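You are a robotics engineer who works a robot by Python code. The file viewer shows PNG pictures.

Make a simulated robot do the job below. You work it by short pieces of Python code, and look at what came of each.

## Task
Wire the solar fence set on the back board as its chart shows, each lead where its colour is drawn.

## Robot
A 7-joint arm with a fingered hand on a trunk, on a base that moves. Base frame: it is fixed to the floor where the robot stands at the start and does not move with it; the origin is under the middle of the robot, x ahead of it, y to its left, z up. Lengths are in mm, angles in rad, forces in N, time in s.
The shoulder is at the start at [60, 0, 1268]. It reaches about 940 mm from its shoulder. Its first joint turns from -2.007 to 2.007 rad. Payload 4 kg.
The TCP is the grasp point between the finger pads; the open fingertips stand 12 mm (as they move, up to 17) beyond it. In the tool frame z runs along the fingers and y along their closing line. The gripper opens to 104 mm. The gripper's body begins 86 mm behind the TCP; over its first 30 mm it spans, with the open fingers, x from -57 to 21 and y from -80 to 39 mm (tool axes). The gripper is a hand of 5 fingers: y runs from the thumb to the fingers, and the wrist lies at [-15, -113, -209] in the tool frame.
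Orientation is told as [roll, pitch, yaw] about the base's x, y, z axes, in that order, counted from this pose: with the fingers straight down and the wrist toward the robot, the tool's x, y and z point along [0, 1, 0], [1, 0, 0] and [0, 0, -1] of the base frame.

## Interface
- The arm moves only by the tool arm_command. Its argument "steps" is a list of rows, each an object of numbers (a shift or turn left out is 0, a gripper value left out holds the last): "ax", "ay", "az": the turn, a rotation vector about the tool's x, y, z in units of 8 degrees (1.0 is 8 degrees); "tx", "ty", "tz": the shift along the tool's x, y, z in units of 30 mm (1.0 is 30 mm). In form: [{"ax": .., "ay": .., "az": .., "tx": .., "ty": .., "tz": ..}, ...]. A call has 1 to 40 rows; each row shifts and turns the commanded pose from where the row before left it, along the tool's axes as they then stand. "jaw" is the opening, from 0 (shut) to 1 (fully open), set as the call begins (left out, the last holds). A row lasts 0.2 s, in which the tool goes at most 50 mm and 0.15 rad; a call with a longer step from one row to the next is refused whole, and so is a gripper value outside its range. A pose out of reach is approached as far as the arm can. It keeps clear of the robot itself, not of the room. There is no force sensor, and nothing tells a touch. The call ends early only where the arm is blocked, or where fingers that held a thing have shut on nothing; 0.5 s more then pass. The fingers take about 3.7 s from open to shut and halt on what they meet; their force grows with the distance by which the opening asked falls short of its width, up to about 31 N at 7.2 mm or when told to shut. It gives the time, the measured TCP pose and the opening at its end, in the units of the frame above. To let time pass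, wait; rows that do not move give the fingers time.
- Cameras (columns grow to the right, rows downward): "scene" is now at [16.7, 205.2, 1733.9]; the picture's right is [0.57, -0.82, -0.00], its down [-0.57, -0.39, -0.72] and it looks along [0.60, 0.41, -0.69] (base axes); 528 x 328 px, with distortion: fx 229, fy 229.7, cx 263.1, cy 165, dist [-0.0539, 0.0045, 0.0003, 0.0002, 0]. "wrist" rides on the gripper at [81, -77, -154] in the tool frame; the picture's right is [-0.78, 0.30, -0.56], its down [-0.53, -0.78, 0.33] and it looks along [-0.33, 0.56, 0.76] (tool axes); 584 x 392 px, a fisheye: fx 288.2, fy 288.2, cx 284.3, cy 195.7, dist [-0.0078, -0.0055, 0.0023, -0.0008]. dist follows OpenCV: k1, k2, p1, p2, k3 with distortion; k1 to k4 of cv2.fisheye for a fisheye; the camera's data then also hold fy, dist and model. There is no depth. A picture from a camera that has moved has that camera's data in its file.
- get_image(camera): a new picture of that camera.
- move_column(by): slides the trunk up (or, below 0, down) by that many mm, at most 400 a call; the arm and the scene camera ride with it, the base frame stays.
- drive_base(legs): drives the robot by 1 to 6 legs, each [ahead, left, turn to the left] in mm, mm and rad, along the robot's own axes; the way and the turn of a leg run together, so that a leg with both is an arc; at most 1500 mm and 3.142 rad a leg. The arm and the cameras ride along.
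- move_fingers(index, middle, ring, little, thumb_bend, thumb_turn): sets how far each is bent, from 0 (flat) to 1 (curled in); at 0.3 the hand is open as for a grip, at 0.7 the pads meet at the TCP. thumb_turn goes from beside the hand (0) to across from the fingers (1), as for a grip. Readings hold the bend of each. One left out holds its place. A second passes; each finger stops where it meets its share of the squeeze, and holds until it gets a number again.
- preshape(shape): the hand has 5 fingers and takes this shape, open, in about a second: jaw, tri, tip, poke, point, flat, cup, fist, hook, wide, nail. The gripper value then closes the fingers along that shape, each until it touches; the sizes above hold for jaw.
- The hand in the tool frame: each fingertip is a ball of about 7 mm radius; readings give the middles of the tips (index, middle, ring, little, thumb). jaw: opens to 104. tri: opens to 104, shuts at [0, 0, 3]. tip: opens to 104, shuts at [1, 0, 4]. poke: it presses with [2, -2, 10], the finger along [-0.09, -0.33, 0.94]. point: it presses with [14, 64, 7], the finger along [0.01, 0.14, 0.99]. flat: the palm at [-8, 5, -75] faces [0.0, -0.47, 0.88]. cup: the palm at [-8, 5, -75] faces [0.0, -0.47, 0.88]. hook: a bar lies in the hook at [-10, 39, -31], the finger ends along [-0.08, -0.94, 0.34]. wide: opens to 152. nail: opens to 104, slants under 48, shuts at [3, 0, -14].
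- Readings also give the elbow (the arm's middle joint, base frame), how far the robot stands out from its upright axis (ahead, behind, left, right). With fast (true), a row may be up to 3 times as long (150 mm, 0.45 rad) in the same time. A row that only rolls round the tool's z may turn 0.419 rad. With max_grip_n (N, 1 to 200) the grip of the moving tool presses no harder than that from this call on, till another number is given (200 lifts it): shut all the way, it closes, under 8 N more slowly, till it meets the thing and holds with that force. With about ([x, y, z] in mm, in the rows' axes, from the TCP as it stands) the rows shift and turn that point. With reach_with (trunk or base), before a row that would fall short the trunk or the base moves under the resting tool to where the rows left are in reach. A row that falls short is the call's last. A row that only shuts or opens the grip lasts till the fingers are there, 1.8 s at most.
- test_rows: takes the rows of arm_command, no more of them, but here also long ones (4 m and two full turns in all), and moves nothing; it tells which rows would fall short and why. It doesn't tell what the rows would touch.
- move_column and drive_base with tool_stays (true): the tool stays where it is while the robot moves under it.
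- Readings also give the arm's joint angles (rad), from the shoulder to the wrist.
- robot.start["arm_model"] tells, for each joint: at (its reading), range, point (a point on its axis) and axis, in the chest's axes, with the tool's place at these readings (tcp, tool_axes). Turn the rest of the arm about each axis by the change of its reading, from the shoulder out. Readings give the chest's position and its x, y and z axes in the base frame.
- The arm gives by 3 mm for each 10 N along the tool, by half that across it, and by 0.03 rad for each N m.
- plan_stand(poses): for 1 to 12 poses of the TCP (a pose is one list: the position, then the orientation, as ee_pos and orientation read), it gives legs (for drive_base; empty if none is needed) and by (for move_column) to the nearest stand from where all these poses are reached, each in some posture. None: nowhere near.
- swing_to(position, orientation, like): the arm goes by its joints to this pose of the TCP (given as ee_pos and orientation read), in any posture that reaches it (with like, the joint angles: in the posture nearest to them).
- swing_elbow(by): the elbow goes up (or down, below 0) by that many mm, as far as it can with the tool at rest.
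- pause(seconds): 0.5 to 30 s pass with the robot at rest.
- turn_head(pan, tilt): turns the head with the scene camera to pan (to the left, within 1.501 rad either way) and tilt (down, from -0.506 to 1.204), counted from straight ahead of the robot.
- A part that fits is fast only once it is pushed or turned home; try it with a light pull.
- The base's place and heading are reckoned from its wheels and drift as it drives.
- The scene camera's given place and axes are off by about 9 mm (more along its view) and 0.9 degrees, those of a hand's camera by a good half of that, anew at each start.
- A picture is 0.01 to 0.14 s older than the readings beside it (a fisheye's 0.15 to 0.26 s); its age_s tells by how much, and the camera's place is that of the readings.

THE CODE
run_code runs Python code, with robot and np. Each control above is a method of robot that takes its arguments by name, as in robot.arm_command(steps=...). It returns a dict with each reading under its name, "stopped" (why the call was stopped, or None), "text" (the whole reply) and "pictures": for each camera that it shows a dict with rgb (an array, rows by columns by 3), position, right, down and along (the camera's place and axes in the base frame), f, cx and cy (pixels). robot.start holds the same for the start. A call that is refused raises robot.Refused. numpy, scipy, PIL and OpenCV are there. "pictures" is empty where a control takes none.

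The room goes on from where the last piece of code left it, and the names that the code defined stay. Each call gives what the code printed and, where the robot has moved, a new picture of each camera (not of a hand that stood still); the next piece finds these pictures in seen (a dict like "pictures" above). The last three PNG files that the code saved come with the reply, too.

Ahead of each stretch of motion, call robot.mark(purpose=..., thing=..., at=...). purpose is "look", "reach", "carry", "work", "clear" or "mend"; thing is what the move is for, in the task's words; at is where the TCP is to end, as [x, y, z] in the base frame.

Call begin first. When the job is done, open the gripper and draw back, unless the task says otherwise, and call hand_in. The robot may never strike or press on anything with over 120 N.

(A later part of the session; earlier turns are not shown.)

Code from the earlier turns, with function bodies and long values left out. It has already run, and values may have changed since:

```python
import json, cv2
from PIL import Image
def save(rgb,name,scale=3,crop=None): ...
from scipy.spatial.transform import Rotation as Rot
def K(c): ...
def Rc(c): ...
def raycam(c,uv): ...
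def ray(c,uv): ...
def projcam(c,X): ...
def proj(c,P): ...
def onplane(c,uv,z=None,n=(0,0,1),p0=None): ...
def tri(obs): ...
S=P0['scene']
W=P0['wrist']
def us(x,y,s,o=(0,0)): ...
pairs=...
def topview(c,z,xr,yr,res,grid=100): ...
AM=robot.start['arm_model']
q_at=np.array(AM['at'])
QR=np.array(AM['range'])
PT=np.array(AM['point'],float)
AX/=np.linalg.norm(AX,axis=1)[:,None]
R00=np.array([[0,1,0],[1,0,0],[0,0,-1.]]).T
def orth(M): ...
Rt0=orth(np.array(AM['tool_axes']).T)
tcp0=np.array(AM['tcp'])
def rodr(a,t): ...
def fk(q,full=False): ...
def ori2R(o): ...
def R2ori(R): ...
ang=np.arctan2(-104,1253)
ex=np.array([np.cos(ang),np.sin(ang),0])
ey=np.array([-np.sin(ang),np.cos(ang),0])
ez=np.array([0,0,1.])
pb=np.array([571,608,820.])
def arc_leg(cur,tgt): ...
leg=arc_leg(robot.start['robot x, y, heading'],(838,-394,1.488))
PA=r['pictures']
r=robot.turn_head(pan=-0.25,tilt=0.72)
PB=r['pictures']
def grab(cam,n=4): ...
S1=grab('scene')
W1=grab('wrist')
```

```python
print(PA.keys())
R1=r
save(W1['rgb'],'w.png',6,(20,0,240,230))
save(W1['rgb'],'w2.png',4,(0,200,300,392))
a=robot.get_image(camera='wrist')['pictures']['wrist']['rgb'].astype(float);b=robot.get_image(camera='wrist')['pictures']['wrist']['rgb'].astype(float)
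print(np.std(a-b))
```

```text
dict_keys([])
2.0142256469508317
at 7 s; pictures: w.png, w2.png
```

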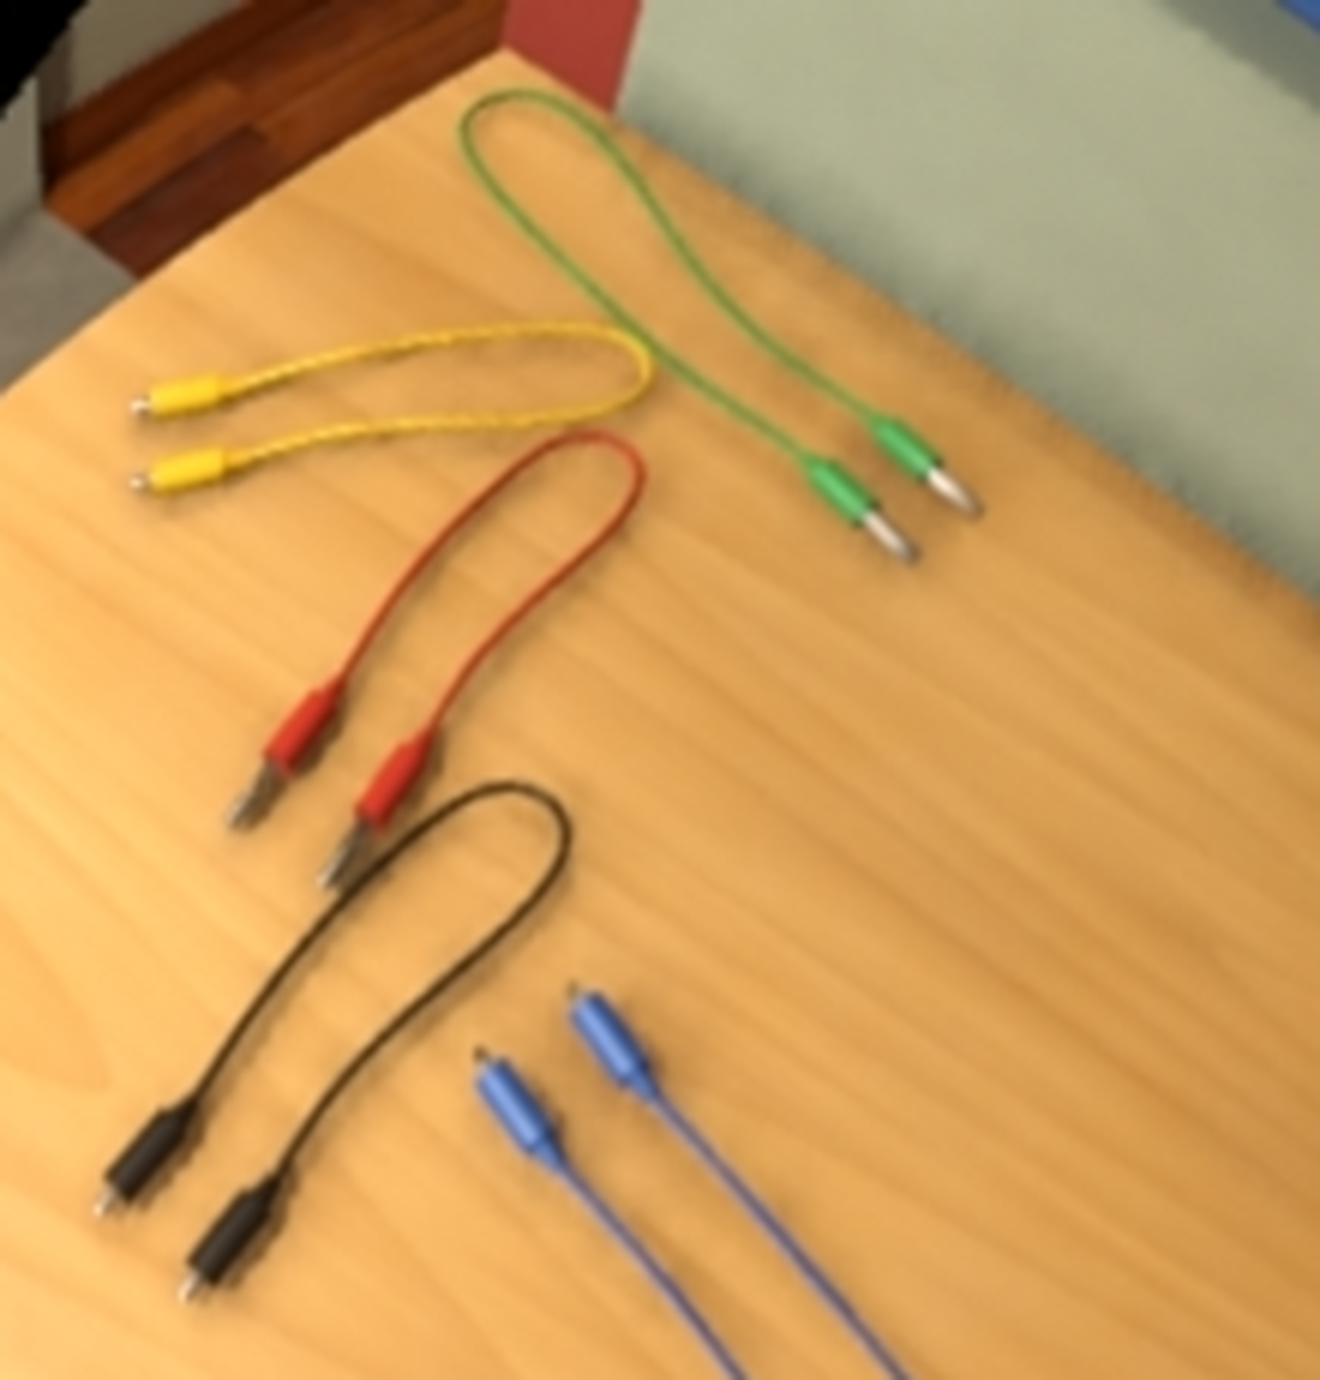

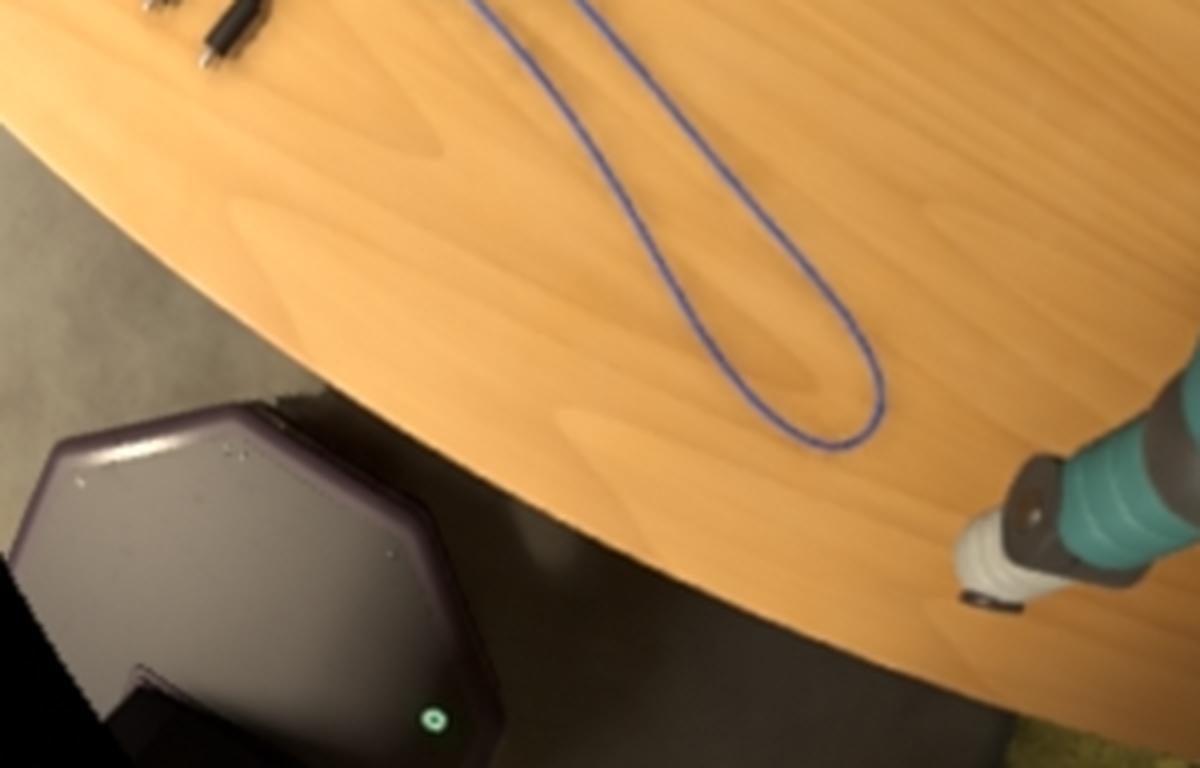

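```python
from scipy.optimize import least_squares
from scipy.sparse import lil_matrix
def Rz(a): return np.array([[np.cos(a),-np.sin(a),0],[np.sin(a),np.cos(a),0],[0,0,1.]])
def rv(v): return cv2.Rodrigues(np.array(v,float))[0]
PAR={};PRI={};LM={};IMG={};OBS=[]
def par(n,v,sig=None):
    if n not in PAR: PAR[n]=float(v)
    if sig: PRI[n]=(float(v),sig)
    return n
def lm(name,*cs):
    out=[]
    for i,c in enumerate(cs):
        if isinstance(c,str): out.append((c,0.))
        elif isinstance(c,tuple): out.append(c)
        else: out.append((par(name+'.'+'stz'[i],c,200),0.))
    LM[name]=out
def lmpos(name,p=None):
    p=p or PAR
    return np.array([(p[a] if a else 0)+b for a,b in LM[name]])
for cam,sp,sa in(('scene',7,.012),('wrist',4,.007)):
    for i in range(3): par(f'{cam}.p{i}',0,sp);par(f'{cam}.r{i}',0,sa)
def new_stand(k,init):
    for n,v in zip('xyh',init): par(f'st{k}.{n}',v)
def stand(k,p=None):
    p=p or PAR
    return Rz(p[f'st{k}.h']),np.array([p[f'st{k}.x'],p[f'st{k}.y'],0])   # base = R@table + o
def add_img(name,c,k):
    cam='wrist' if c['model']=='fisheye' else 'scene'
    IMG[name]=(c,cam,k)
    for i in range(3): par(f'{name}.p{i}',0,.4);par(f'{name}.r{i}',0,.002)
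def camT(name,p=None):
    p=p or PAR
    c,cam,k=IMG[name];R=orth(Rc(c));o=np.array(c['position'],float)
    o=o+R@np.array([p[f'{cam}.p{i}']+p[f'{name}.p{i}'] for i in range(3)])
    R=R@rv([p[f'{cam}.r{i}']+p[f'{name}.r{i}'] for i in range(3)])
    Rs,os_=stand(k,p);R=Rs.T@R;o=Rs.T@(o-os_)
    d=dict(c);d.update(position=o,right=R[:,0],down=R[:,1],along=R[:,2]);return d
def ob(img,name,uv,sig=.4):
    OBS[:]=[o for o in OBS if not(o[0]==img and o[1]==name)]
    OBS.append((img,name,np.array(uv,float),sig))
def solve(free=None,show=True):
    names=[n for n in PAR if free is None or free(n)];idx={n:i for i,n in enumerate(names)}
    by={}
    for o in OBS: by.setdefault(o[0],[]).append(o)
    pri=[n for n in names if n in PRI]
    sc=np.array([1e-3 if(n[-2]=='r' and n[-3]=='.' or n.endswith('.h')) else 1. for n in names])
    def f(x):
        p=dict(PAR);p.update(zip(names,x*sc));res=[]
        for im,os_ in by.items():
            c=camT(im,p);P=np.array([lmpos(o[1],p) for o in os_])
            res.append(((proj(c,P)-np.array([o[2] for o in os_]))/np.array([o[3] for o in os_])[:,None]).ravel())
        res.append(np.array([(p[n]-PRI[n][0])/PRI[n][1] for n in pri]))
        return np.concatenate(res)
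    x0=np.array([PAR[n] for n in names])/sc
    sp=lil_matrix((len(f(x0)),len(names)),dtype=int);row=0;order=[]
    for im,os_ in by.items():
        _,cam,k=IMG[im];cols=[i for n,i in idx.items() if n.startswith((im+'.',cam+'.',f'st{k}.'))]
        for o in os_:
            for j in cols+[idx[a] for a,b in LM[o[1]] if a in idx]: sp[row,j]=1;sp[row+1,j]=1
            row+=2;order.append(o)
    for n in pri: sp[row,idx[n]]=1;row+=1
    from scipy.optimize._numdiff import approx_derivative,group_columns
    sp=sp.tocsr();grp=group_columns(sp);x=x0.copy()
    for it in range(12):
        r_=f(x);J=approx_derivative(f,x,method='2-point',abs_step=1e-4,f0=r_,sparsity=(sp,grp)).toarray()
        w=np.ones(len(r_));n2=2*len(order);w[:n2]=1/np.sqrt(1+(r_[:n2]/2.5)**2)
        H=(J*w[:,None]).T@(J*w[:,None])+1e-8*np.eye(len(x));dx=-np.linalg.solve(H,J.T@(r_*w*w));x+=dx
        if np.abs(dx).max()<.01: break
    PAR.update(zip(names,x*sc));global SD;SD=dict(zip(names,np.sqrt(np.diag(np.linalg.inv(H)))*sc))
    r_=f(x)[:2*len(order)].reshape(-1,2)
    if show:
        print('rms(sig)',np.sqrt((r_**2).mean()).round(2),[(o[0],o[1],(e*o[3]).round(1)) for o,e in zip(order,r_) if np.hypot(*e)>3])
def pp(*pre): print({n:(round(PAR[n],4 if SD.get(n,1)<.05 else 1),round(SD.get(n,0),4 if SD.get(n,1)<.05 else 1)) for n in PAR if n.startswith(pre)}.__repr__().replace('np.float64',''))
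new_stand(0,(438,-10,ang));new_stand(1,(438,-10,ang))
add_img('S0',S,0);add_img('W0',W,0);add_img('S1',S1,1);add_img('W1',W1,1)
par('Ztab',820);par('Zsock',1130);par('Tface',560);par('Tback',620)
SOCK=['SOLAR','PANEL','LOAD','RBAT','BAT','SUPPLY','EARTH','FENCE','LINE','STAKE']
for n,s_ in zip(SOCK,[169,320,384,444,605,778,850,923,1061,1198]): lm(n,s_,'Tface','Zsock')
lm('cFL',(None,0.),(None,0.),'Ztab');lm('cFR',1250,(None,0.),'Ztab');lm('cBL',(None,0.),'Tback','Ztab')
for n,(a,b) in zip(['y1','y2','r1','r2','k1','k2','b1','b2','g1','g2'],[(78,352),(110,328),(242,272),(287,277),(307,117),(349,113),(421,246),(407,208),(346,547),(339,505)]):
    lm(n,a,b,('Ztab',7.));ob('S0',n,us(*pairs[n][0],3),.6);ob('W0',n,us(*pairs[n][1],4),.5)
for n,p in zip(SOCK,[(323,1063),(460,948),(511,903),(556,863),(663,769),(760,683),(795,655),(828,628),(887,575),(940,525)]): ob('S0',n,us(*p,7,(240,0)),.4 if n!='STAKE' else 1)
for n,p in zip(SOCK,[(172,687),(371,661),(453,650),(535,639),(730,611),(933,584),(1009,575),(1083,565),(1231,546),(1366,527)]): ob('S1',n,us(*p,6,(150,30)),.25)
for n,p in zip(SOCK[3:],[(117,14),(364,205),(601,427),(679,509),(748,584),(865,723),(950,833)]): ob('W1',n,us(*p,4,(230,0)),.3)
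for n,p,q in zip(['y1','y2','r1','r2','k1','k2','b1','b2','g1','g2'],[(207,579),(251,598),(428,626),(485,605),(538,803),(600,793),(660,605),(654,654),(515,340),(515,375)],[(185,396),(187,469),(298,732),(391,784),(147,1155),(229,1238),(608,1040),(516,1107),(909,451),(841,491)]):
    ob('S1',n,us(*p,6,(140,130)),.5);ob('W1',n,us(*q,6,(20,0)),.5)
ob('S0','cFL',us(1138,920,3),.8);ob('W0','cFL',us(388,1020,4),.8);ob('S1','cFL',us(58,1101,6,(140,130)),.8)
ob('S0','cFR',us(1327,422,3),.8);ob('W0','cFR',us(1233,103,4),.8)
ob('S0','cBL',us(746,646,3),.8);ob('S1','cBL',us(130,350,6,(140,130)),.8);ob('W1','cBL',us(506,46,6,(20,0)),.8)
solve();pp('Z','T','st','scene','wrist','cFR')
for n in LM: print(n,lmpos(n))
```

```text
rms(sig) 0.38 []
{'scene.p0': ((8.1), (3.4)), 'scene.r0': ((-0.0033), (0.0035)), 'scene.p1': ((1.7), (4.4)), 'scene.r1': ((0.0093), (0.0046)), 'scene.p2': ((4.2), (4.3)), 'scene.r2': ((0.001), (0.0042)), 'wrist.p0': ((2.2), (3.3)), 'wrist.r0': ((0.0027), (0.0043)), 'wrist.p1': ((-0.2), (3.1)), 'wrist.r1': ((-0.0005), (0.0029)), 'wrist.p2': ((-0.4), (3.9)), 'wrist.r2': ((-0.0048), (0.0043)), 'st0.x': ((426.2), (4.3)), 'st0.y': ((-13.9), (3.6)), 'st0.h': ((-0.0905), (0.0058)), 'st1.x': ((426.8), (5.3)), 'st1.y': ((3.6), (4.6)), 'st1.h': ((-0.1019), (0.0062)), 'Ztab': ((851.6), (7.5)), 'Zsock': ((1152.9), (5.0)), 'Tface': ((533.7), (5.6)), 'Tback': ((601.8), (7.0)), 'cFR.s': ((1209.8), (15.9))}
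SOLAR [ 159.999  533.724 1152.936]
PANEL [ 301.175  533.724 1152.936]
LOAD [ 361.269  533.724 1152.936]
RBAT [ 422.242  533.724 1152.936]
BAT [ 572.854  533.724 1152.936]
SUPPLY [ 739.508  533.724 1152.936]
EARTH [ 805.192  533.724 1152.936]
FENCE [ 870.416  533.724 1152.936]
LINE [1006.906  533.724 1152.936]
STAKE [1138.98   533.724 1152.936]
cFL [  0.      0.    851.618]
cFR [1209.839    0.     851.618]
cBL [  0.    601.757 851.618]
y1 [ 77.975 338.694 858.618]
y2 [109.547 314.55  858.618]
r1 [233.927 259.838 858.618]
r2 [276.691 265.641 858.618]
k1 [292.751 111.942 858.618]
k2 [333.107 108.31  858.618]
b1 [400.247 236.596 858.618]
b2 [387.927 199.249 858.618]
g1 [331.577 524.588 858.618]
g2 [324.926 484.667 858.618]
at 7 s; pictures: none, as the robot has not moved
```

```python
from scipy.spatial.transform import Slerp
from scipy.interpolate import PchipInterpolator
ST=1;RD=R1
def T2B(p,R=None):
    Rs,o=stand(ST);return Rs@np.array(p,float)+o if R is None else (Rs@np.array(p,float)+o,Rs@R)
def B2T(p,R=None):
    Rs,o=stand(ST);return Rs.T@(np.array(p,float)-o) if R is None else (Rs.T@(np.array(p,float)-o),Rs.T@R)
def poseB(r=None):
    r=r or RD;return np.array(r['ee_pos'],float),ori2R(r['orientation'])
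def poseT(r=None): return B2T(*poseB(r))
def unit(v): v=np.array(v,float);return v/np.linalg.norm(v)
def graspR(a,th,sign=1,roll=0):
    # a: pin direction, th: tilt of the fingers toward the pin (deg), sign: pin along +x or -x of the tool, roll about the pin (deg)
    a=unit(a);u=unit(ez-a*(a@ez));th=np.radians(th)
    z=np.sin(th)*a-np.cos(th)*u;x=sign*(np.cos(th)*a+np.sin(th)*u)
    return rv(a*np.radians(roll))@np.array([x,np.cross(z,x),z]).T
def dirn(deg): return np.array([np.cos(np.radians(deg)),np.sin(np.radians(deg)),0])
def ik(p,R,q0,it=60):
    q=np.array(q0,float);mid=QR.mean(1);half=(QR[:,1]-QR[:,0])/2
    for _ in range(it):
        pc,Rc_,pts,axs=fk(q,True)
        e=np.r_[(p-pc)/300,Rot.from_matrix(R@Rc_.T).as_rotvec()]
        J=np.r_[np.cross(axs,pc-pts).T/300,axs.T]
        Ji=J.T@np.linalg.inv(J@J.T+1e-3*np.eye(6))
        g=-((q-mid)/half)**5*.3;g[2]-=.05*q[2]
        dq=Ji@e+(np.eye(7)-np.linalg.pinv(J)@J)@g
        dq*=min(1,.2/np.abs(dq).max());q=np.clip(q+dq,QR[:,0],QR[:,1])
    pc,Rc_=fk(q);return q,np.linalg.norm(p-pc)+300*Rot.from_matrix(R@Rc_.T).magnitude()
def simpath(poses,st,q0,zs=1268,head=np.pi/2):
    Rb=Rz(head);ob_=np.array([st[0],st[1],zs]);q=np.array(q0)
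    p0,R0=fk(q)
    for nm,p,R in poses:
        p=Rb.T@(np.array(p)-ob_);R=Rb.T@R;sl=Slerp([0,1],Rot.from_matrix([R0,R]));em=0
        for f_ in np.linspace(0,1,11)[1:]:
            q,e=ik(p0+(p-p0)*f_,sl(f_).as_matrix(),q,12);em=max(em,e)
        print(f'{nm:14s}',q.round(2),round(e,1),round(em,1),'elbow',(Rb@fk(q,True)[2][3]+ob_).round(0));p0,R0=p,R
    return q
q0=RD['joint angles']
sk=lambda n,d=20:lmpos(n)-[0,d,0]
print(B2T([*RD['robot x, y, heading'][:2],0]),poseT())
q=simpath([('g2',lmpos('g2'),graspR(dirn(-10),40,-1)),('up',(500,380,1050),graspR(dirn(30),40,-1)),('up2',(650,400,1150),graspR(dirn(90),40,-1,-20))],(440,-295),q0)
q=simpath([('stake',sk('STAKE'),graspR(dirn(90),40,-1,-20)),('back',sk('STAKE',150),graspR(dirn(60),40,-1,-20)),('g1',(700,400,858),graspR(dirn(180),25)),('earth',sk('EARTH'),graspR(dirn(90),25))],(930,-295),q)
q=simpath([('b',lmpos('b1'),graspR(dirn(167),25)),('supply',sk('SUPPLY'),graspR(dirn(90),25)),('load',sk('LOAD'),graspR(dirn(90),25)),('mid',(400,250,1050),graspR(dirn(180),25)),('k2',lmpos('k2'),graspR(dirn(268),25)),('r2',lmpos('r2'),graspR(dirn(275),25)),('y2',lmpos('y2'),graspR(dirn(232),25)),('mid',(400,250,1050),graspR(dirn(180),25)),('bat',sk('BAT'),graspR(dirn(90),25))],(440,-295),q0)
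```

```text
[ 438.674 -348.874    0.   ] (array([ 587.057,   99.246, 1246.1  ]), array([[-1.   , -0.009,  0.   ],
       [-0.009,  1.   , -0.003],
       [ 0.   , -0.003, -1.   ]]))
g2             [-0.31  2.02 -0.53  0.03 -0.46  1.27  0.64] 252.5 252.5 elbow [ 343.   64. 1116.]
up             [-0.6   1.07 -0.88  1.71 -0.68 -0.43  0.42] 0.0 0.0 elbow [ 267.   17. 1438.]
up2            [ 0.19  0.89 -0.51  1.19 -1.97 -1.09  0.19] 0.0 0.0 elbow [ 492.   32. 1488.]
stake          [ 0.26  1.27 -0.63  0.45 -1.91 -1.25  0.58] 0.0 0.0 elbow [1015.   87. 1374.]
back           [-0.04  0.8  -0.64  1.42 -1.91 -0.71  0.58] 0.0 0.0 elbow [ 922.   14. 1513.]
g1             [-0.24  1.39 -0.    1.17 -0.88 -0.24  1.33] 0.0 0.0 elbow [ 848.   98. 1333.]
earth          [-0.42  1.35 -0.49  0.27 -0.27  1.4   2.08] 0.0 0.0 elbow [ 792.   77. 1344.]
b              [-0.36  1.32 -0.47  1.89  2.69  0.92 -1.9 ] 0.0 0.0 elbow [ 320.   81. 1356.]
supply         [ 0.42  1.25  0.58  0.51  1.91 -1.04 -1.34] 0.0 0.0 elbow [ 576.   68. 1377.]
load           [-0.17  1.25  0.5   0.49  1.9  -1.41 -0.91] 0.0 0.0 elbow [ 383.   92. 1377.]
mid            [ 0.81  0.86  0.8   2.    0.07 -0.07 -0.3 ] 0.0 0.0 elbow [ 633.  -54. 1496.]
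k2             [ 0.48  1.4   0.59  1.56 -0.01  0.75 -1.57] 0.0 0.0 elbow [ 598.   70. 1328.]
r2             [ 0.01  1.58  0.28  0.71  0.36  1.3  -1.64] 0.0 0.0 elbow [ 443.  114. 1264.]
y2             [-0.23  1.5   0.16  0.9   0.95  0.68 -1.28] 0.0 0.0 elbow [ 360.  104. 1295.]
mid            [ 0.15  0.67 -0.02  2.    1.89  0.48 -1.79] 0.0 0.0 elbow [ 473.  -23. 1544.]
bat            [ 0.2   1.13  0.49  0.75  1.91 -1.14 -1.02] 0.0 0.0 elbow [ 504.   74. 1417.]
at 7 s; pictures: none, as the robot has not moved
```

```python
c=camT('W1')
for z in(150,200,250,300,350):
    print(z,[(onplane(c,us(*p,4,(0,200)),z)-[438.7,-348.9,0])[:2].round(0) for p in[(12,565),(57,440),(240,404),(425,512),(503,718)]])
print('leg foot',onplane(camT('W0'),us(408,1113,4),0))
Image.fromarray(topview(camT('W0'),0,(-200,1800),(-1400,300),2,100)).save('t2.png')
save(S1['rgb'],'s2.png',7,(140,250,380,328))
```

```text
150 [array([-270.,  -65.]), array([-277.,   88.]), array([-116.,  244.]), array([103., 253.]), array([260.,  87.])]
200 [array([-257.,  -47.]), array([-263.,   99.]), array([-108.,  249.]), array([102., 257.]), array([252.,  98.])]
250 [array([-243.,  -30.]), array([-249.,  111.]), array([-101.,  254.]), array([100., 262.]), array([245., 110.])]
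300 [array([-230.,  -12.]), array([-235.,  122.]), array([-94., 259.]), array([ 99., 267.]), array([237., 121.])]
350 [array([-216.,    5.]), array([-221.,  133.]), array([-86., 264.]), array([ 98., 271.]), array([229., 132.])]
leg foot [ 6.8   19.787  0.   ]
at 7 s; pictures: t2.png, s2.png
```

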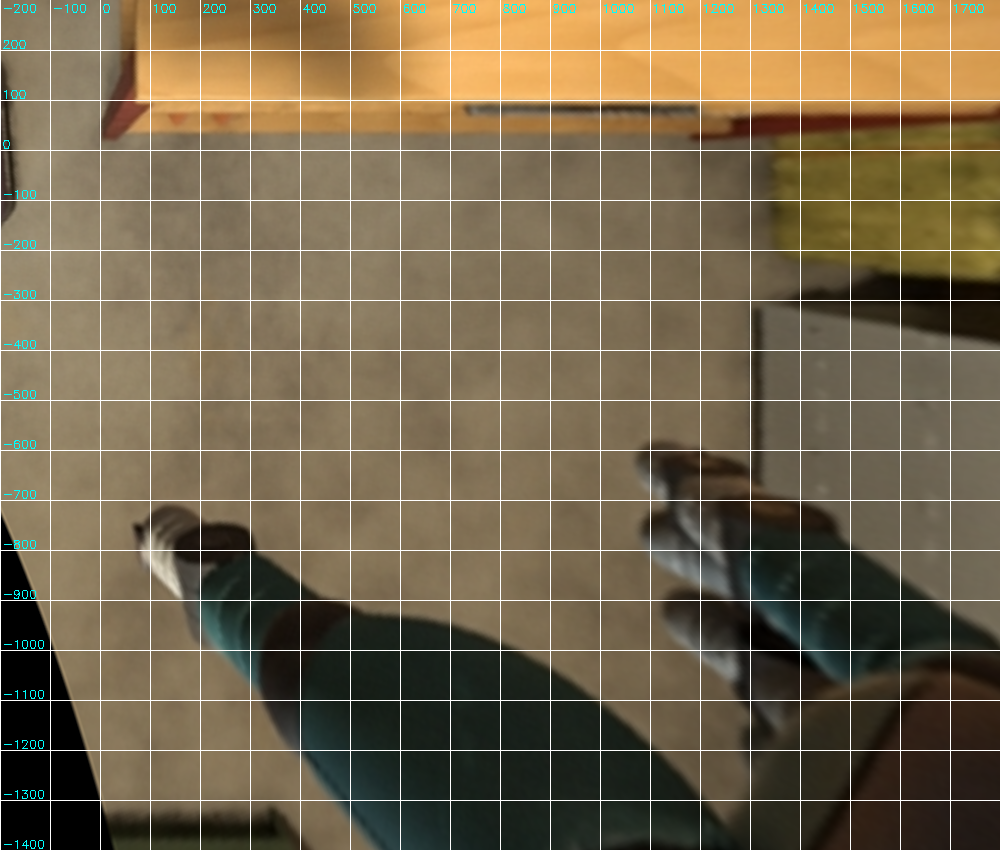

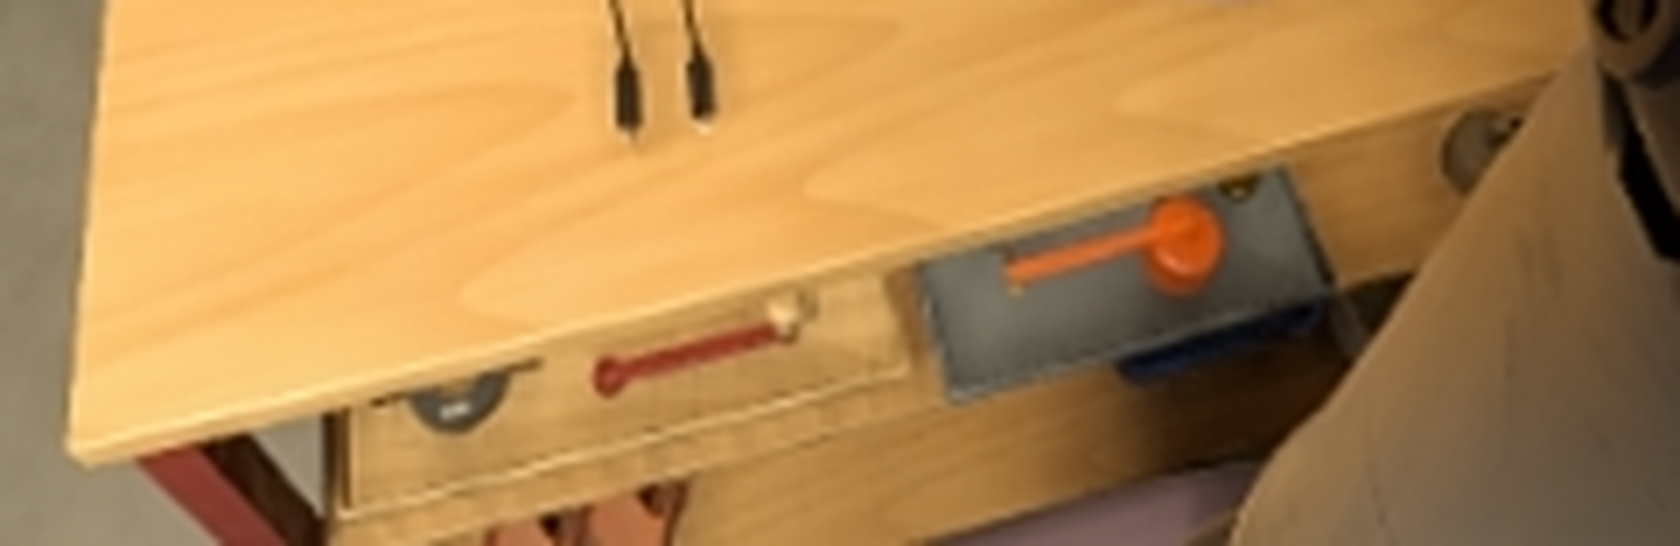

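```python
def upd(r,show=True):
    global RD
    RD={k:v for k,v in r.items() if k!='pictures'}
    if show:
        p,R=poseT();print('t',r['t'],'stopped',r['stopped'],'T',p.round(1),'gap',r['finger_gap'],'q',np.round(r['joint angles'],2),'bend',r['bend'])
        known=('t:','ee_pos','orientation','finger_gap','shape','bend','fingertips','joint angles','elbow','trunk travel','robot x','stands out','chest','head pan')
        ex_=[l for l in r['text'].split('\n') if not l.startswith(known)]
        if ex_: print('  !!',ex_)
    return r
def baseT():
    x,y,h=RD['robot x, y, heading'];p=B2T([x,y,0]);return np.array([p[0],p[1],h-PAR[f'st{ST}.h']])
def drive(s_,t_=-287,h=np.pi/2,purpose='reach',thing='',stay=False):
    global ST
    b=T2B([s_,t_,0]);cur=RD['robot x, y, heading'];hh=h+PAR[f'st{ST}.h'];leg=arc_leg(cur,(b[0],b[1],hh))
    p=poseB()[0];at=p if stay else Rz(hh-cur[2])@(p-[cur[0],cur[1],0])+b
    robot.mark(purpose=purpose,thing=thing,at=[float(v) for v in at])
    r=robot.drive_base(legs=[leg],**({'tool_stays':True} if stay else {}))
    new_stand(ST+1,[PAR[f'st{ST}.{n}'] for n in 'xyh']);ST+=1
    for n,sg in zip('xyh',(50,50,.05)): PRI[f'st{ST}.{n}']=(PAR[f'st{ST}.{n}'],sg)
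    upd(r);print('base',baseT());return r
drive(340,thing='green lead')
robot.mark(purpose='reach',thing='green lead',at=list(poseB()[0]-[0,0,80]))
upd(robot.move_column(by=-80))
upd(robot.preshape(shape='tip'));print(RD['text'])
W2=grab('wrist');S2=grab('scene')
save(W2['rgb'],'w.png',2.6)
```

```text
t 8.6 stopped None T [ 491.   161.2 1245.6] gap 103.7 q [ 0.5   0.03 -0.06  2.02  0.59  0.61 -0.96] bend [0.3, 0.3, 0.3, 0.3, 0.3, 0.97]
base [ 340.647 -283.809    1.574]
t 10.1 stopped None T [ 490.4  160.4 1166.6] gap 103.7 q [ 0.52  0.03 -0.04  2.02  0.59  0.61 -0.96] bend [0.3, 0.3, 0.3, 0.3, 0.3, 0.97]
t 11.0 stopped None T [ 491.8  160.5 1166.4] gap 102.2 q [ 0.52  0.03 -0.04  2.02  0.59  0.61 -0.96] bend [0.31, 0.9, 0.92, 0.93, 0.3, 0.97]
t: 11.0
ee_pos: [932.4, 113.2, 1166.4]
orientation: [0.0, 0.0, 1.472]
finger_gap: 102.2
shape: tip
bend: [0.31, 0.9, 0.92, 0.93, 0.3, 0.97]
fingertips: [[-0.2, 57.0, 2.9], [-9.0, -3.9, -43.3], [-24.5, -6.5, -50.8], [-37.1, -9.0, -55.8], [0.3, -58.5, 2.3]]
joint angles: [0.517, 0.026, -0.038, 2.023, 0.59, 0.606, -0.963]
elbow: [743.2, -246.2, 1534.8]
trunk travel left (down, up): [-768.0, 222.0]
robot x, y, heading: [736.5, -313.3, 1.472]
stands out: [513.0, 276.0, 276.0, 276.0]
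chest position: [733.5, -313.7, 1187.2]
chest axes: [[0.0996, 0.995, -0.0007], [-0.995, 0.0996, -0.0003], [-0.0002, 0.0007, 1.0]]
head pan, tilt: [-0.248, 0.721]
at 11 s; pictures: scene, wrist, w.png
```

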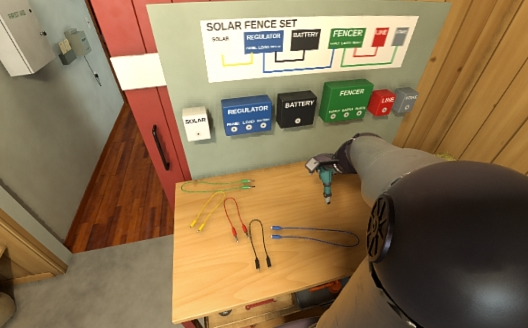

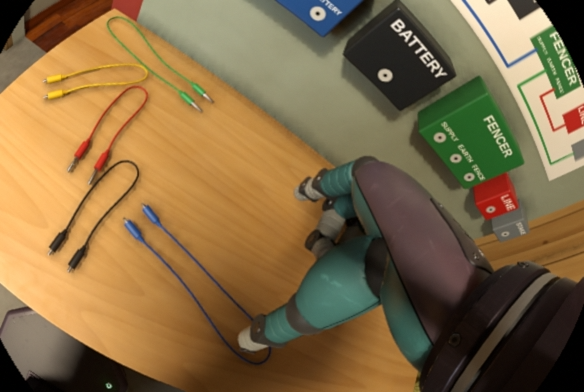

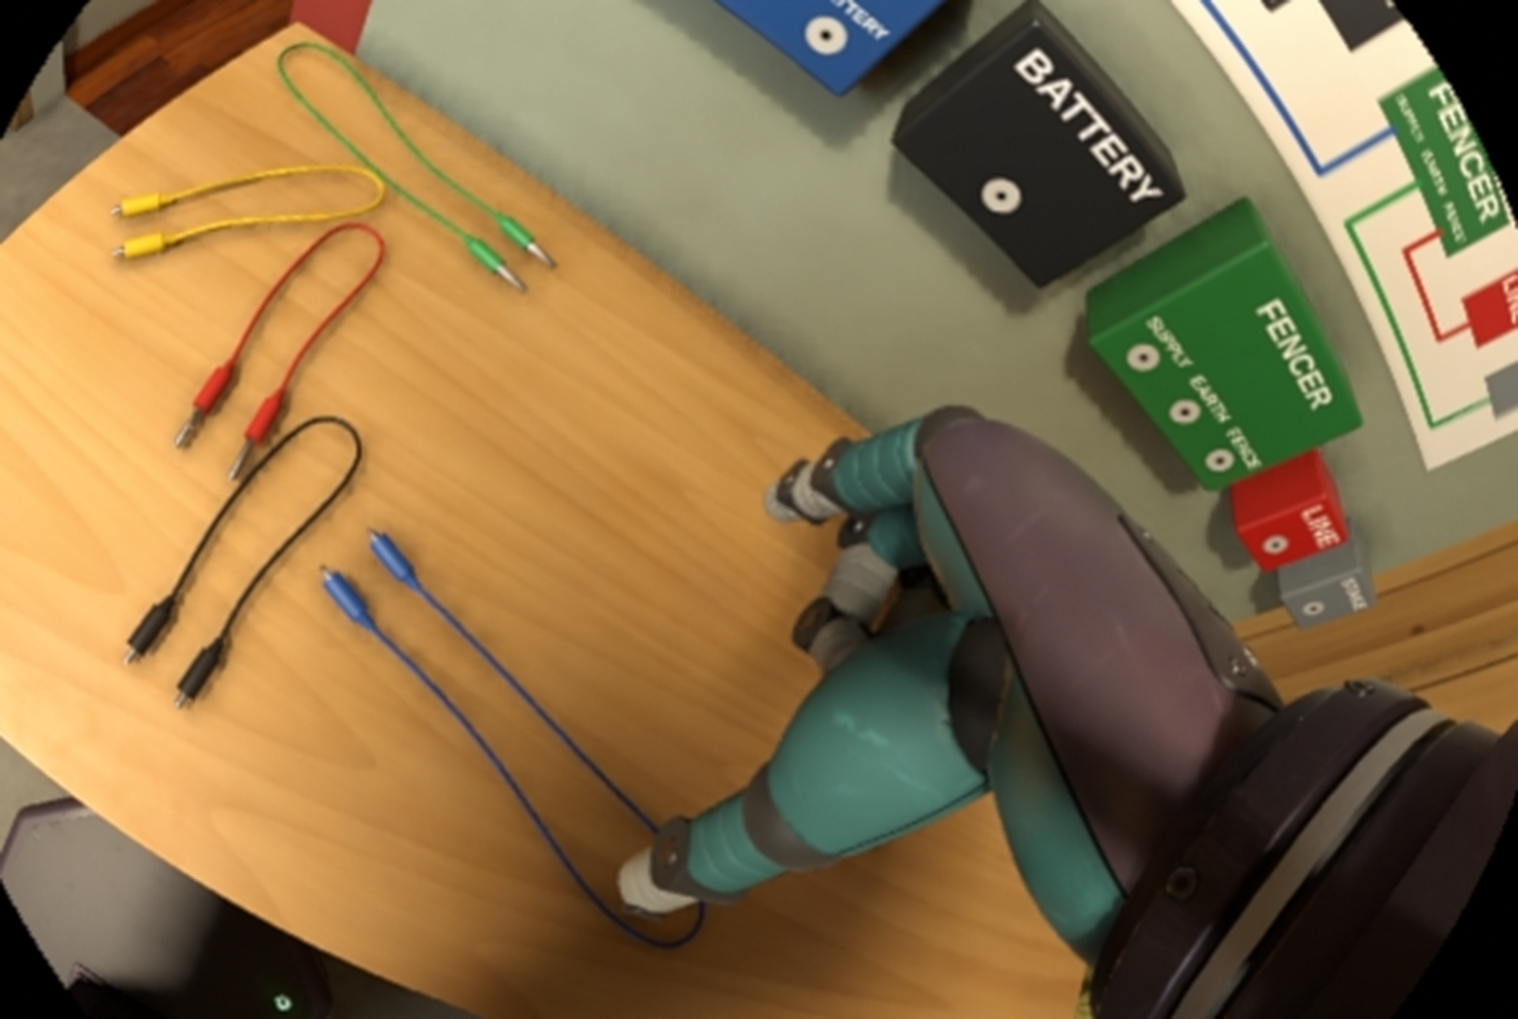

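```python
from scipy import ndimage as ndi
def sample(c,P,order=3):
    uv=proj(c,P.reshape(-1,3)).astype(np.float32)
    return cv2.remap(np.asarray(c['rgb']).astype(np.float32),uv[:,0].reshape(P.shape[:2]),uv[:,1].reshape(P.shape[:2]),cv2.INTER_CUBIC if order==3 else cv2.INTER_LINEAR)
def facepatch(c,P0_,half=30,res=.25):
    g=np.arange(-half,half+1e-6,res);X,Z=np.meshgrid(g,-g)
    P=np.stack([P0_[0]+X,np.full(X.shape,P0_[1]),P0_[2]+Z],-1)
    return sample(c,P),X,Z
def find_socket(c,name,search=18):
    P0_=lmpos(name);im,X,Z=facepatch(c,P0_,search+18,.5)
    g=im.min(2);t_=np.arange(-15,15.1,.5);rr=np.hypot(*np.meshgrid(t_,t_))
    tpl=ndi.gaussian_filter((((rr<11.5)|(name=='SOLAR'))&(rr>3.5)).astype(np.float32),2)
    m=cv2.matchTemplate(g,tpl,cv2.TM_CCOEFF_NORMED);j,i=np.unravel_index(m.argmax(),m.shape)
    if not(0<j<m.shape[0]-1 and 0<i<m.shape[1]-1): return None,0,None
    di=.5*(m[j,i-1]-m[j,i+1])/(m[j,i-1]-2*m[j,i]+m[j,i+1]);dj=.5*(m[j-1,i]-m[j+1,i])/(m[j-1,i]-2*m[j,i]+m[j+1,i])
    d=np.array([X[0,30+i]+di*.5,0,Z[30+j,0]-dj*.5])
    return proj(c,P0_+d),float(m.max()),d
def auto_sockets(img,names=SOCK,thr=.72,search=18,sig=.25):
    c=camT(img);h,w=c['rgb'].shape[:2];out=[]
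    for n in names:
        u=proj(c,lmpos(n))
        if not(8<u[0]<w-8 and 8<u[1]<h-8) or (lmpos(n)-c['position'])@c['along']<0: continue
        uv,sc,d=find_socket(c,n,search)
        if sc>thr: ob(img,n,uv,sig);out.append(f'{n} {sc:.2f} ({d[0]:.1f},{d[2]:.1f})')
    print(img,out)
add_img('W2',W2,ST);add_img('S2',S2,ST)
for im in('W1','S1','W2','S2'): auto_sockets(im)
for n,p in zip(['y1','y2','r1','r2','k1','k2','b1','b2','g1','g2'],[(141,206),(144,246),(211,392),(262,422),(149,630),(200,673),(391,556),(344,595),(516,233),(485,255)]): ob('W2',n,us(*p,2.6),.6)
ob('W2','cBL',us(298,22,2.6),.8)
solve();pp('Z','T','st2','wrist')
def topT(c,z,ctr,half,res,grid=20):
    hx,hy=(half,half) if np.isscalar(half) else half
    im=topview(c,z,(ctr[0]-hx,ctr[0]+hx),(ctr[1]-hy,ctr[1]+hy),res,0)
    for x in range(int(np.ceil((ctr[0]-hx)/grid)*grid),int(ctr[0]+hx),grid):
        u=int(round((x-ctr[0]+hx)/res));cv2.putText(im,str(x),(u-12,12),0,.4,(0,0,0),1)
        for y in range(int(np.ceil((ctr[1]-hy)/grid)*grid),int(ctr[1]+hy),grid):
            v=int(round((ctr[1]+hy-y)/res));cv2.drawMarker(im,(u,v),(255,255,255),0,5)
            cv2.putText(im,str(y),(2,v+4),0,.4,(0,0,0),1)
    return im
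Image.fromarray(topT(camT('W2'),PAR['Ztab']+7,(360,310),(360,300),.6,50)).save('t1.png')
```

```text
W1 ['BAT 0.95 (-0.1,0.0)', 'SUPPLY 0.95 (-0.3,0.0)', 'EARTH 0.94 (-0.3,0.1)', 'FENCE 0.95 (0.1,0.0)', 'LINE 0.93 (0.3,0.2)', 'STAKE 0.86 (-0.2,0.3)']
S1 ['SOLAR 0.86 (0.1,0.9)', 'PANEL 0.95 (-0.0,0.2)', 'LOAD 0.93 (0.4,0.1)', 'RBAT 0.93 (-0.2,0.0)', 'BAT 0.94 (0.4,0.1)', 'SUPPLY 0.93 (0.4,-0.2)', 'EARTH 0.91 (0.2,-0.1)', 'FENCE 0.90 (0.5,-0.3)', 'LINE 0.88 (0.2,-0.7)', 'STAKE 0.86 (0.1,-0.4)']
W2 ['RBAT 0.92 (2.5,0.2)', 'BAT 0.95 (3.9,0.2)', 'SUPPLY 0.95 (4.9,0.3)', 'EARTH 0.94 (5.5,0.2)', 'FENCE 0.92 (6.5,0.1)', 'LINE 0.91 (7.8,0.2)', 'STAKE 0.84 (8.8,0.1)']
S2 ['SOLAR 0.89 (0.7,0.9)', 'PANEL 0.94 (0.8,0.3)', 'LOAD 0.94 (1.1,0.2)', 'RBAT 0.93 (0.9,-0.0)', 'BAT 0.94 (1.6,-0.1)', 'SUPPLY 0.93 (1.8,-0.4)', 'EARTH 0.93 (1.9,-0.5)', 'FENCE 0.91 (2.6,-0.6)', 'LINE 0.91 (2.5,-0.5)', 'STAKE 0.84 (1.9,-0.8)']
rms(sig) 0.38 []
{'wrist.p0': ((2.3), (3.2)), 'wrist.r0': ((0.0018), (0.0041)), 'wrist.p1': ((-0.6), (3.0)), 'wrist.r1': ((-0.0015), (0.0025)), 'wrist.p2': ((-0.6), (3.7)), 'wrist.r2': ((-0.0048), (0.0041)), 'Ztab': ((852.6), (6.0)), 'Zsock': ((1153.7), (4.2)), 'Tface': ((532.7), (4.3)), 'Tback': ((600.5), (5.4)), 'st2.x': ((428.9), (3.9)), 'st2.y': ((2.2), (3.6)), 'st2.h': ((-0.1042), (0.006))}
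at 11 s; pictures: t1.png
```

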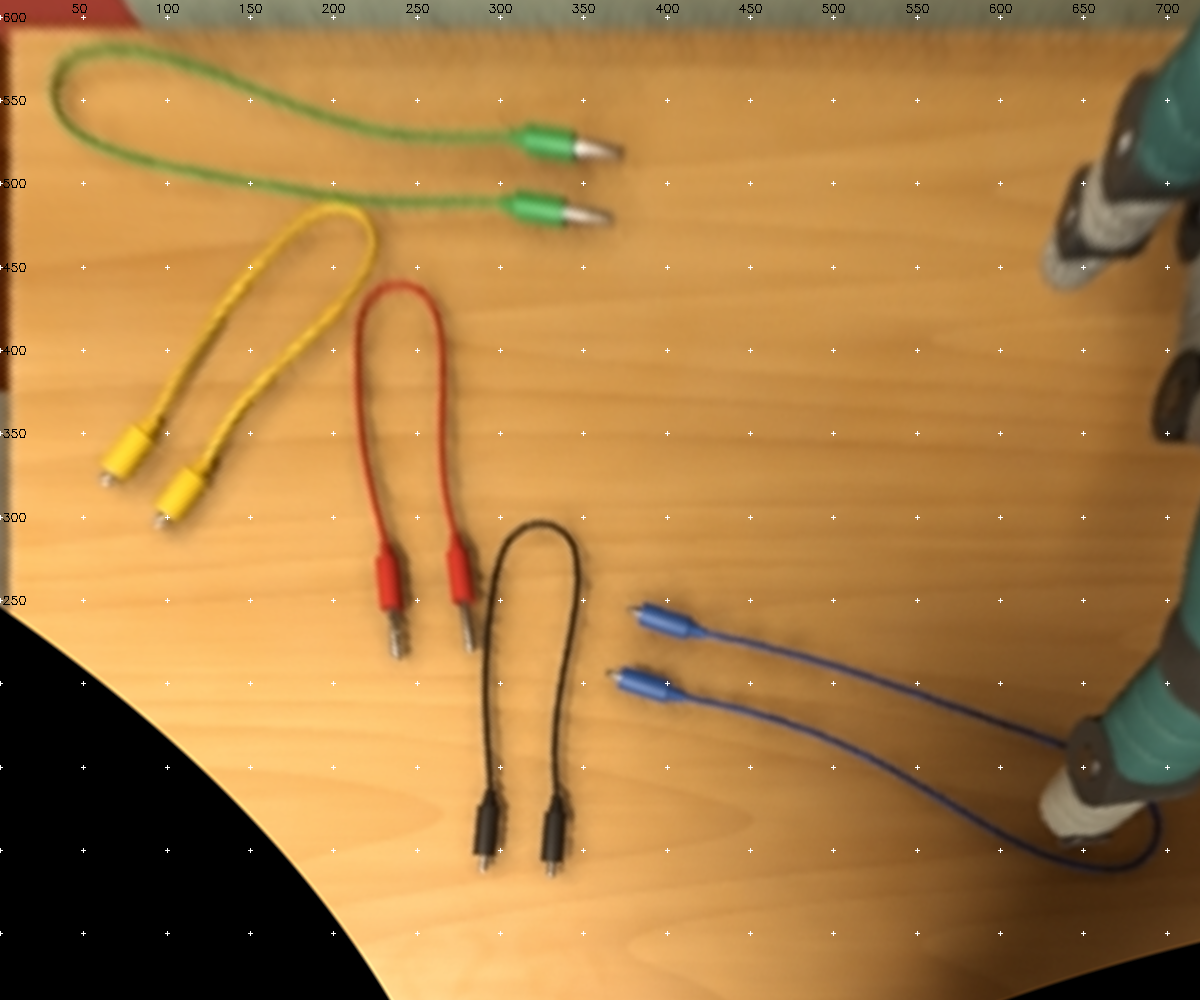

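```python
CMD=None
def rows_for(way,v=45,w=.135,start=None,ease=True,nmin=1):
    # way: list of (p,R) in the base frame; one flowing path through them
    p0,R0=start or poseB();ps=[p0]+[np.array(a,float) for a,_ in way];Rs=Rot.from_matrix([R0]+[b for _,b in way])
    d=[max(np.linalg.norm(ps[i+1]-ps[i])/v,(Rs[i].inv()*Rs[i+1]).magnitude()/w,1e-3) for i in range(len(way))]
    u=np.r_[0,np.cumsum(d)];fp=PchipInterpolator(u,np.array(ps));fr=Slerp(u,Rs)
    uu=np.linspace(0,u[-1],400);uu[-1]=u[-1];pp_=fp(uu);rr=fr(uu)
    L=np.r_[0,np.cumsum(np.maximum(np.maximum(np.linalg.norm(np.diff(pp_,axis=0),axis=1)/v,(rr[:-1].inv()*rr[1:]).magnitude()/w),1e-9))]
    n=max(nmin,int(np.ceil(L[-1]+(1 if ease and L[-1]>1.5 else 0))));wt=np.ones(n)
    if ease and n>2: wt[0]=wt[-1]=.5
    ks=np.interp(np.cumsum(wt)/wt.sum()*L[-1],L,uu);rows=[];pc,Rcur=p0,R0
    for k in ks:
        pn,Rn=fp(k),fr(min(k,u[-1])).as_matrix();t=Rcur.T@(pn-pc)/30;a=np.degrees(Rot.from_matrix(Rcur.T@Rn).as_rotvec())/8
        rows.append(dict(zip(('tx','ty','tz','ax','ay','az'),map(float,np.r_[t,a]))));pc,Rcur=pn,Rn
    return rows
def go(wayT,purpose,thing,v=45,w=.135,test=False,wait=0,usecmd=True,nmin=1,**kw):
    global CMD
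    way=[T2B(p,R) for p,R in wayT];rows=rows_for(way,v,w,CMD if usecmd else None,nmin=nmin)+[{}]*wait
    if test:
        print(len(rows),robot.test_rows(steps=rows)['text']);return
    robot.mark(purpose=purpose,thing=thing,at=[float(x) for x in way[-1][0]])
    r=robot.arm_command(steps=rows,**kw);upd(r);CMD=way[-1]
    p,R=poseT();print('  rows',len(rows),'err',(p-wayT[-1][0]).round(1),np.degrees(Rot.from_matrix(R@wayT[-1][1].T).as_rotvec()).round(2),'tips',r['fingertips'][0],r['fingertips'][4])
    if r['stopped'] or np.linalg.norm(p-wayT[-1][0])>15: CMD=None
    return r
Rg=graspR(dirn(-7),40,-1)
pre=lmpos('g2')+[-12,-8,70]
go([(pre,Rg)],'reach','green lead',test=True)
go([(pre,Rg),(lmpos('g2'),Rg)],'reach','green lead',test=True)
t_=robot.test_rows(steps=rows_for([T2B(pre,Rg),T2B(lmpos('g2'),Rg)]));print({k:v for k,v in t_.items() if k!='text'})
```

```text
11 every row is in reach
fingertips at the last pose, as now bent (base frame): [[803.0, 498.0, 927.0], [767.0, 443.0, 968.0], [773.0, 438.0, 984.0], [778.0, 436.0, 996.0], [776.0, 385.0, 928.0]]
13 every row is in reach
fingertips at the last pose, as now bent (base frame): [[815.0, 504.0, 856.0], [780.0, 450.0, 898.0], [786.0, 444.0, 914.0], [791.0, 442.0, 926.0], [789.0, 391.0, 857.0]]
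{'stopped': None, 'every row is in reach': '', 'fingertips at the last pose, as now bent (base frame)': [[815.0, 504.0, 856.0], [780.0, 450.0, 898.0], [786.0, 444.0, 914.0], [791.0, 442.0, 926.0], [789.0, 391.0, 857.0]], 'pictures': {}}
at 11 s; pictures: scene, wrist
```

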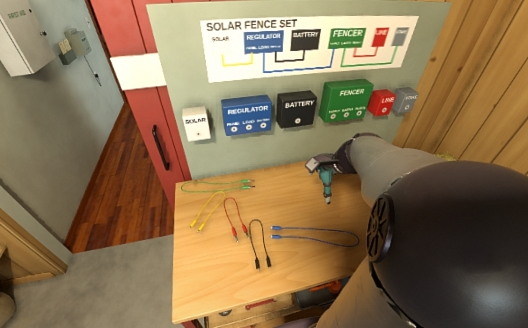

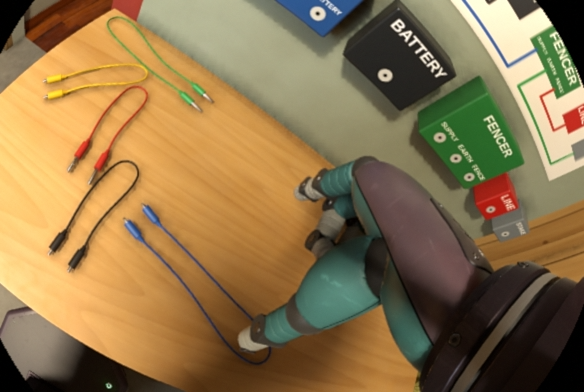

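```python
go([(pre,Rg)],'reach','green lead',jaw=.27)
W3=grab('wrist');S3=grab('scene');RD3=dict(RD)
save(W3['rgb'],'w.png',5,(110,100,410,330))
```

```text
t 14.5 stopped None T [311.9 473.7 928.3] gap 30.5 q [-0.59  1.39 -0.82  0.93 -0.13  0.65  0.5 ] bend [0.59, 0.93, 0.95, 0.96, 0.58, 1.0]
  !! ["joints allow a turn about the tool's z of: [0.873, -1.222]"]
  rows 11 err [ 0.3 -2.4 -1.3] [-0.09  0.19 -0.08] tips [1.1, 21.2, 3.9] [0.1, -22.2, 3.2]
at 15 s; pictures: scene, wrist, w.png
```

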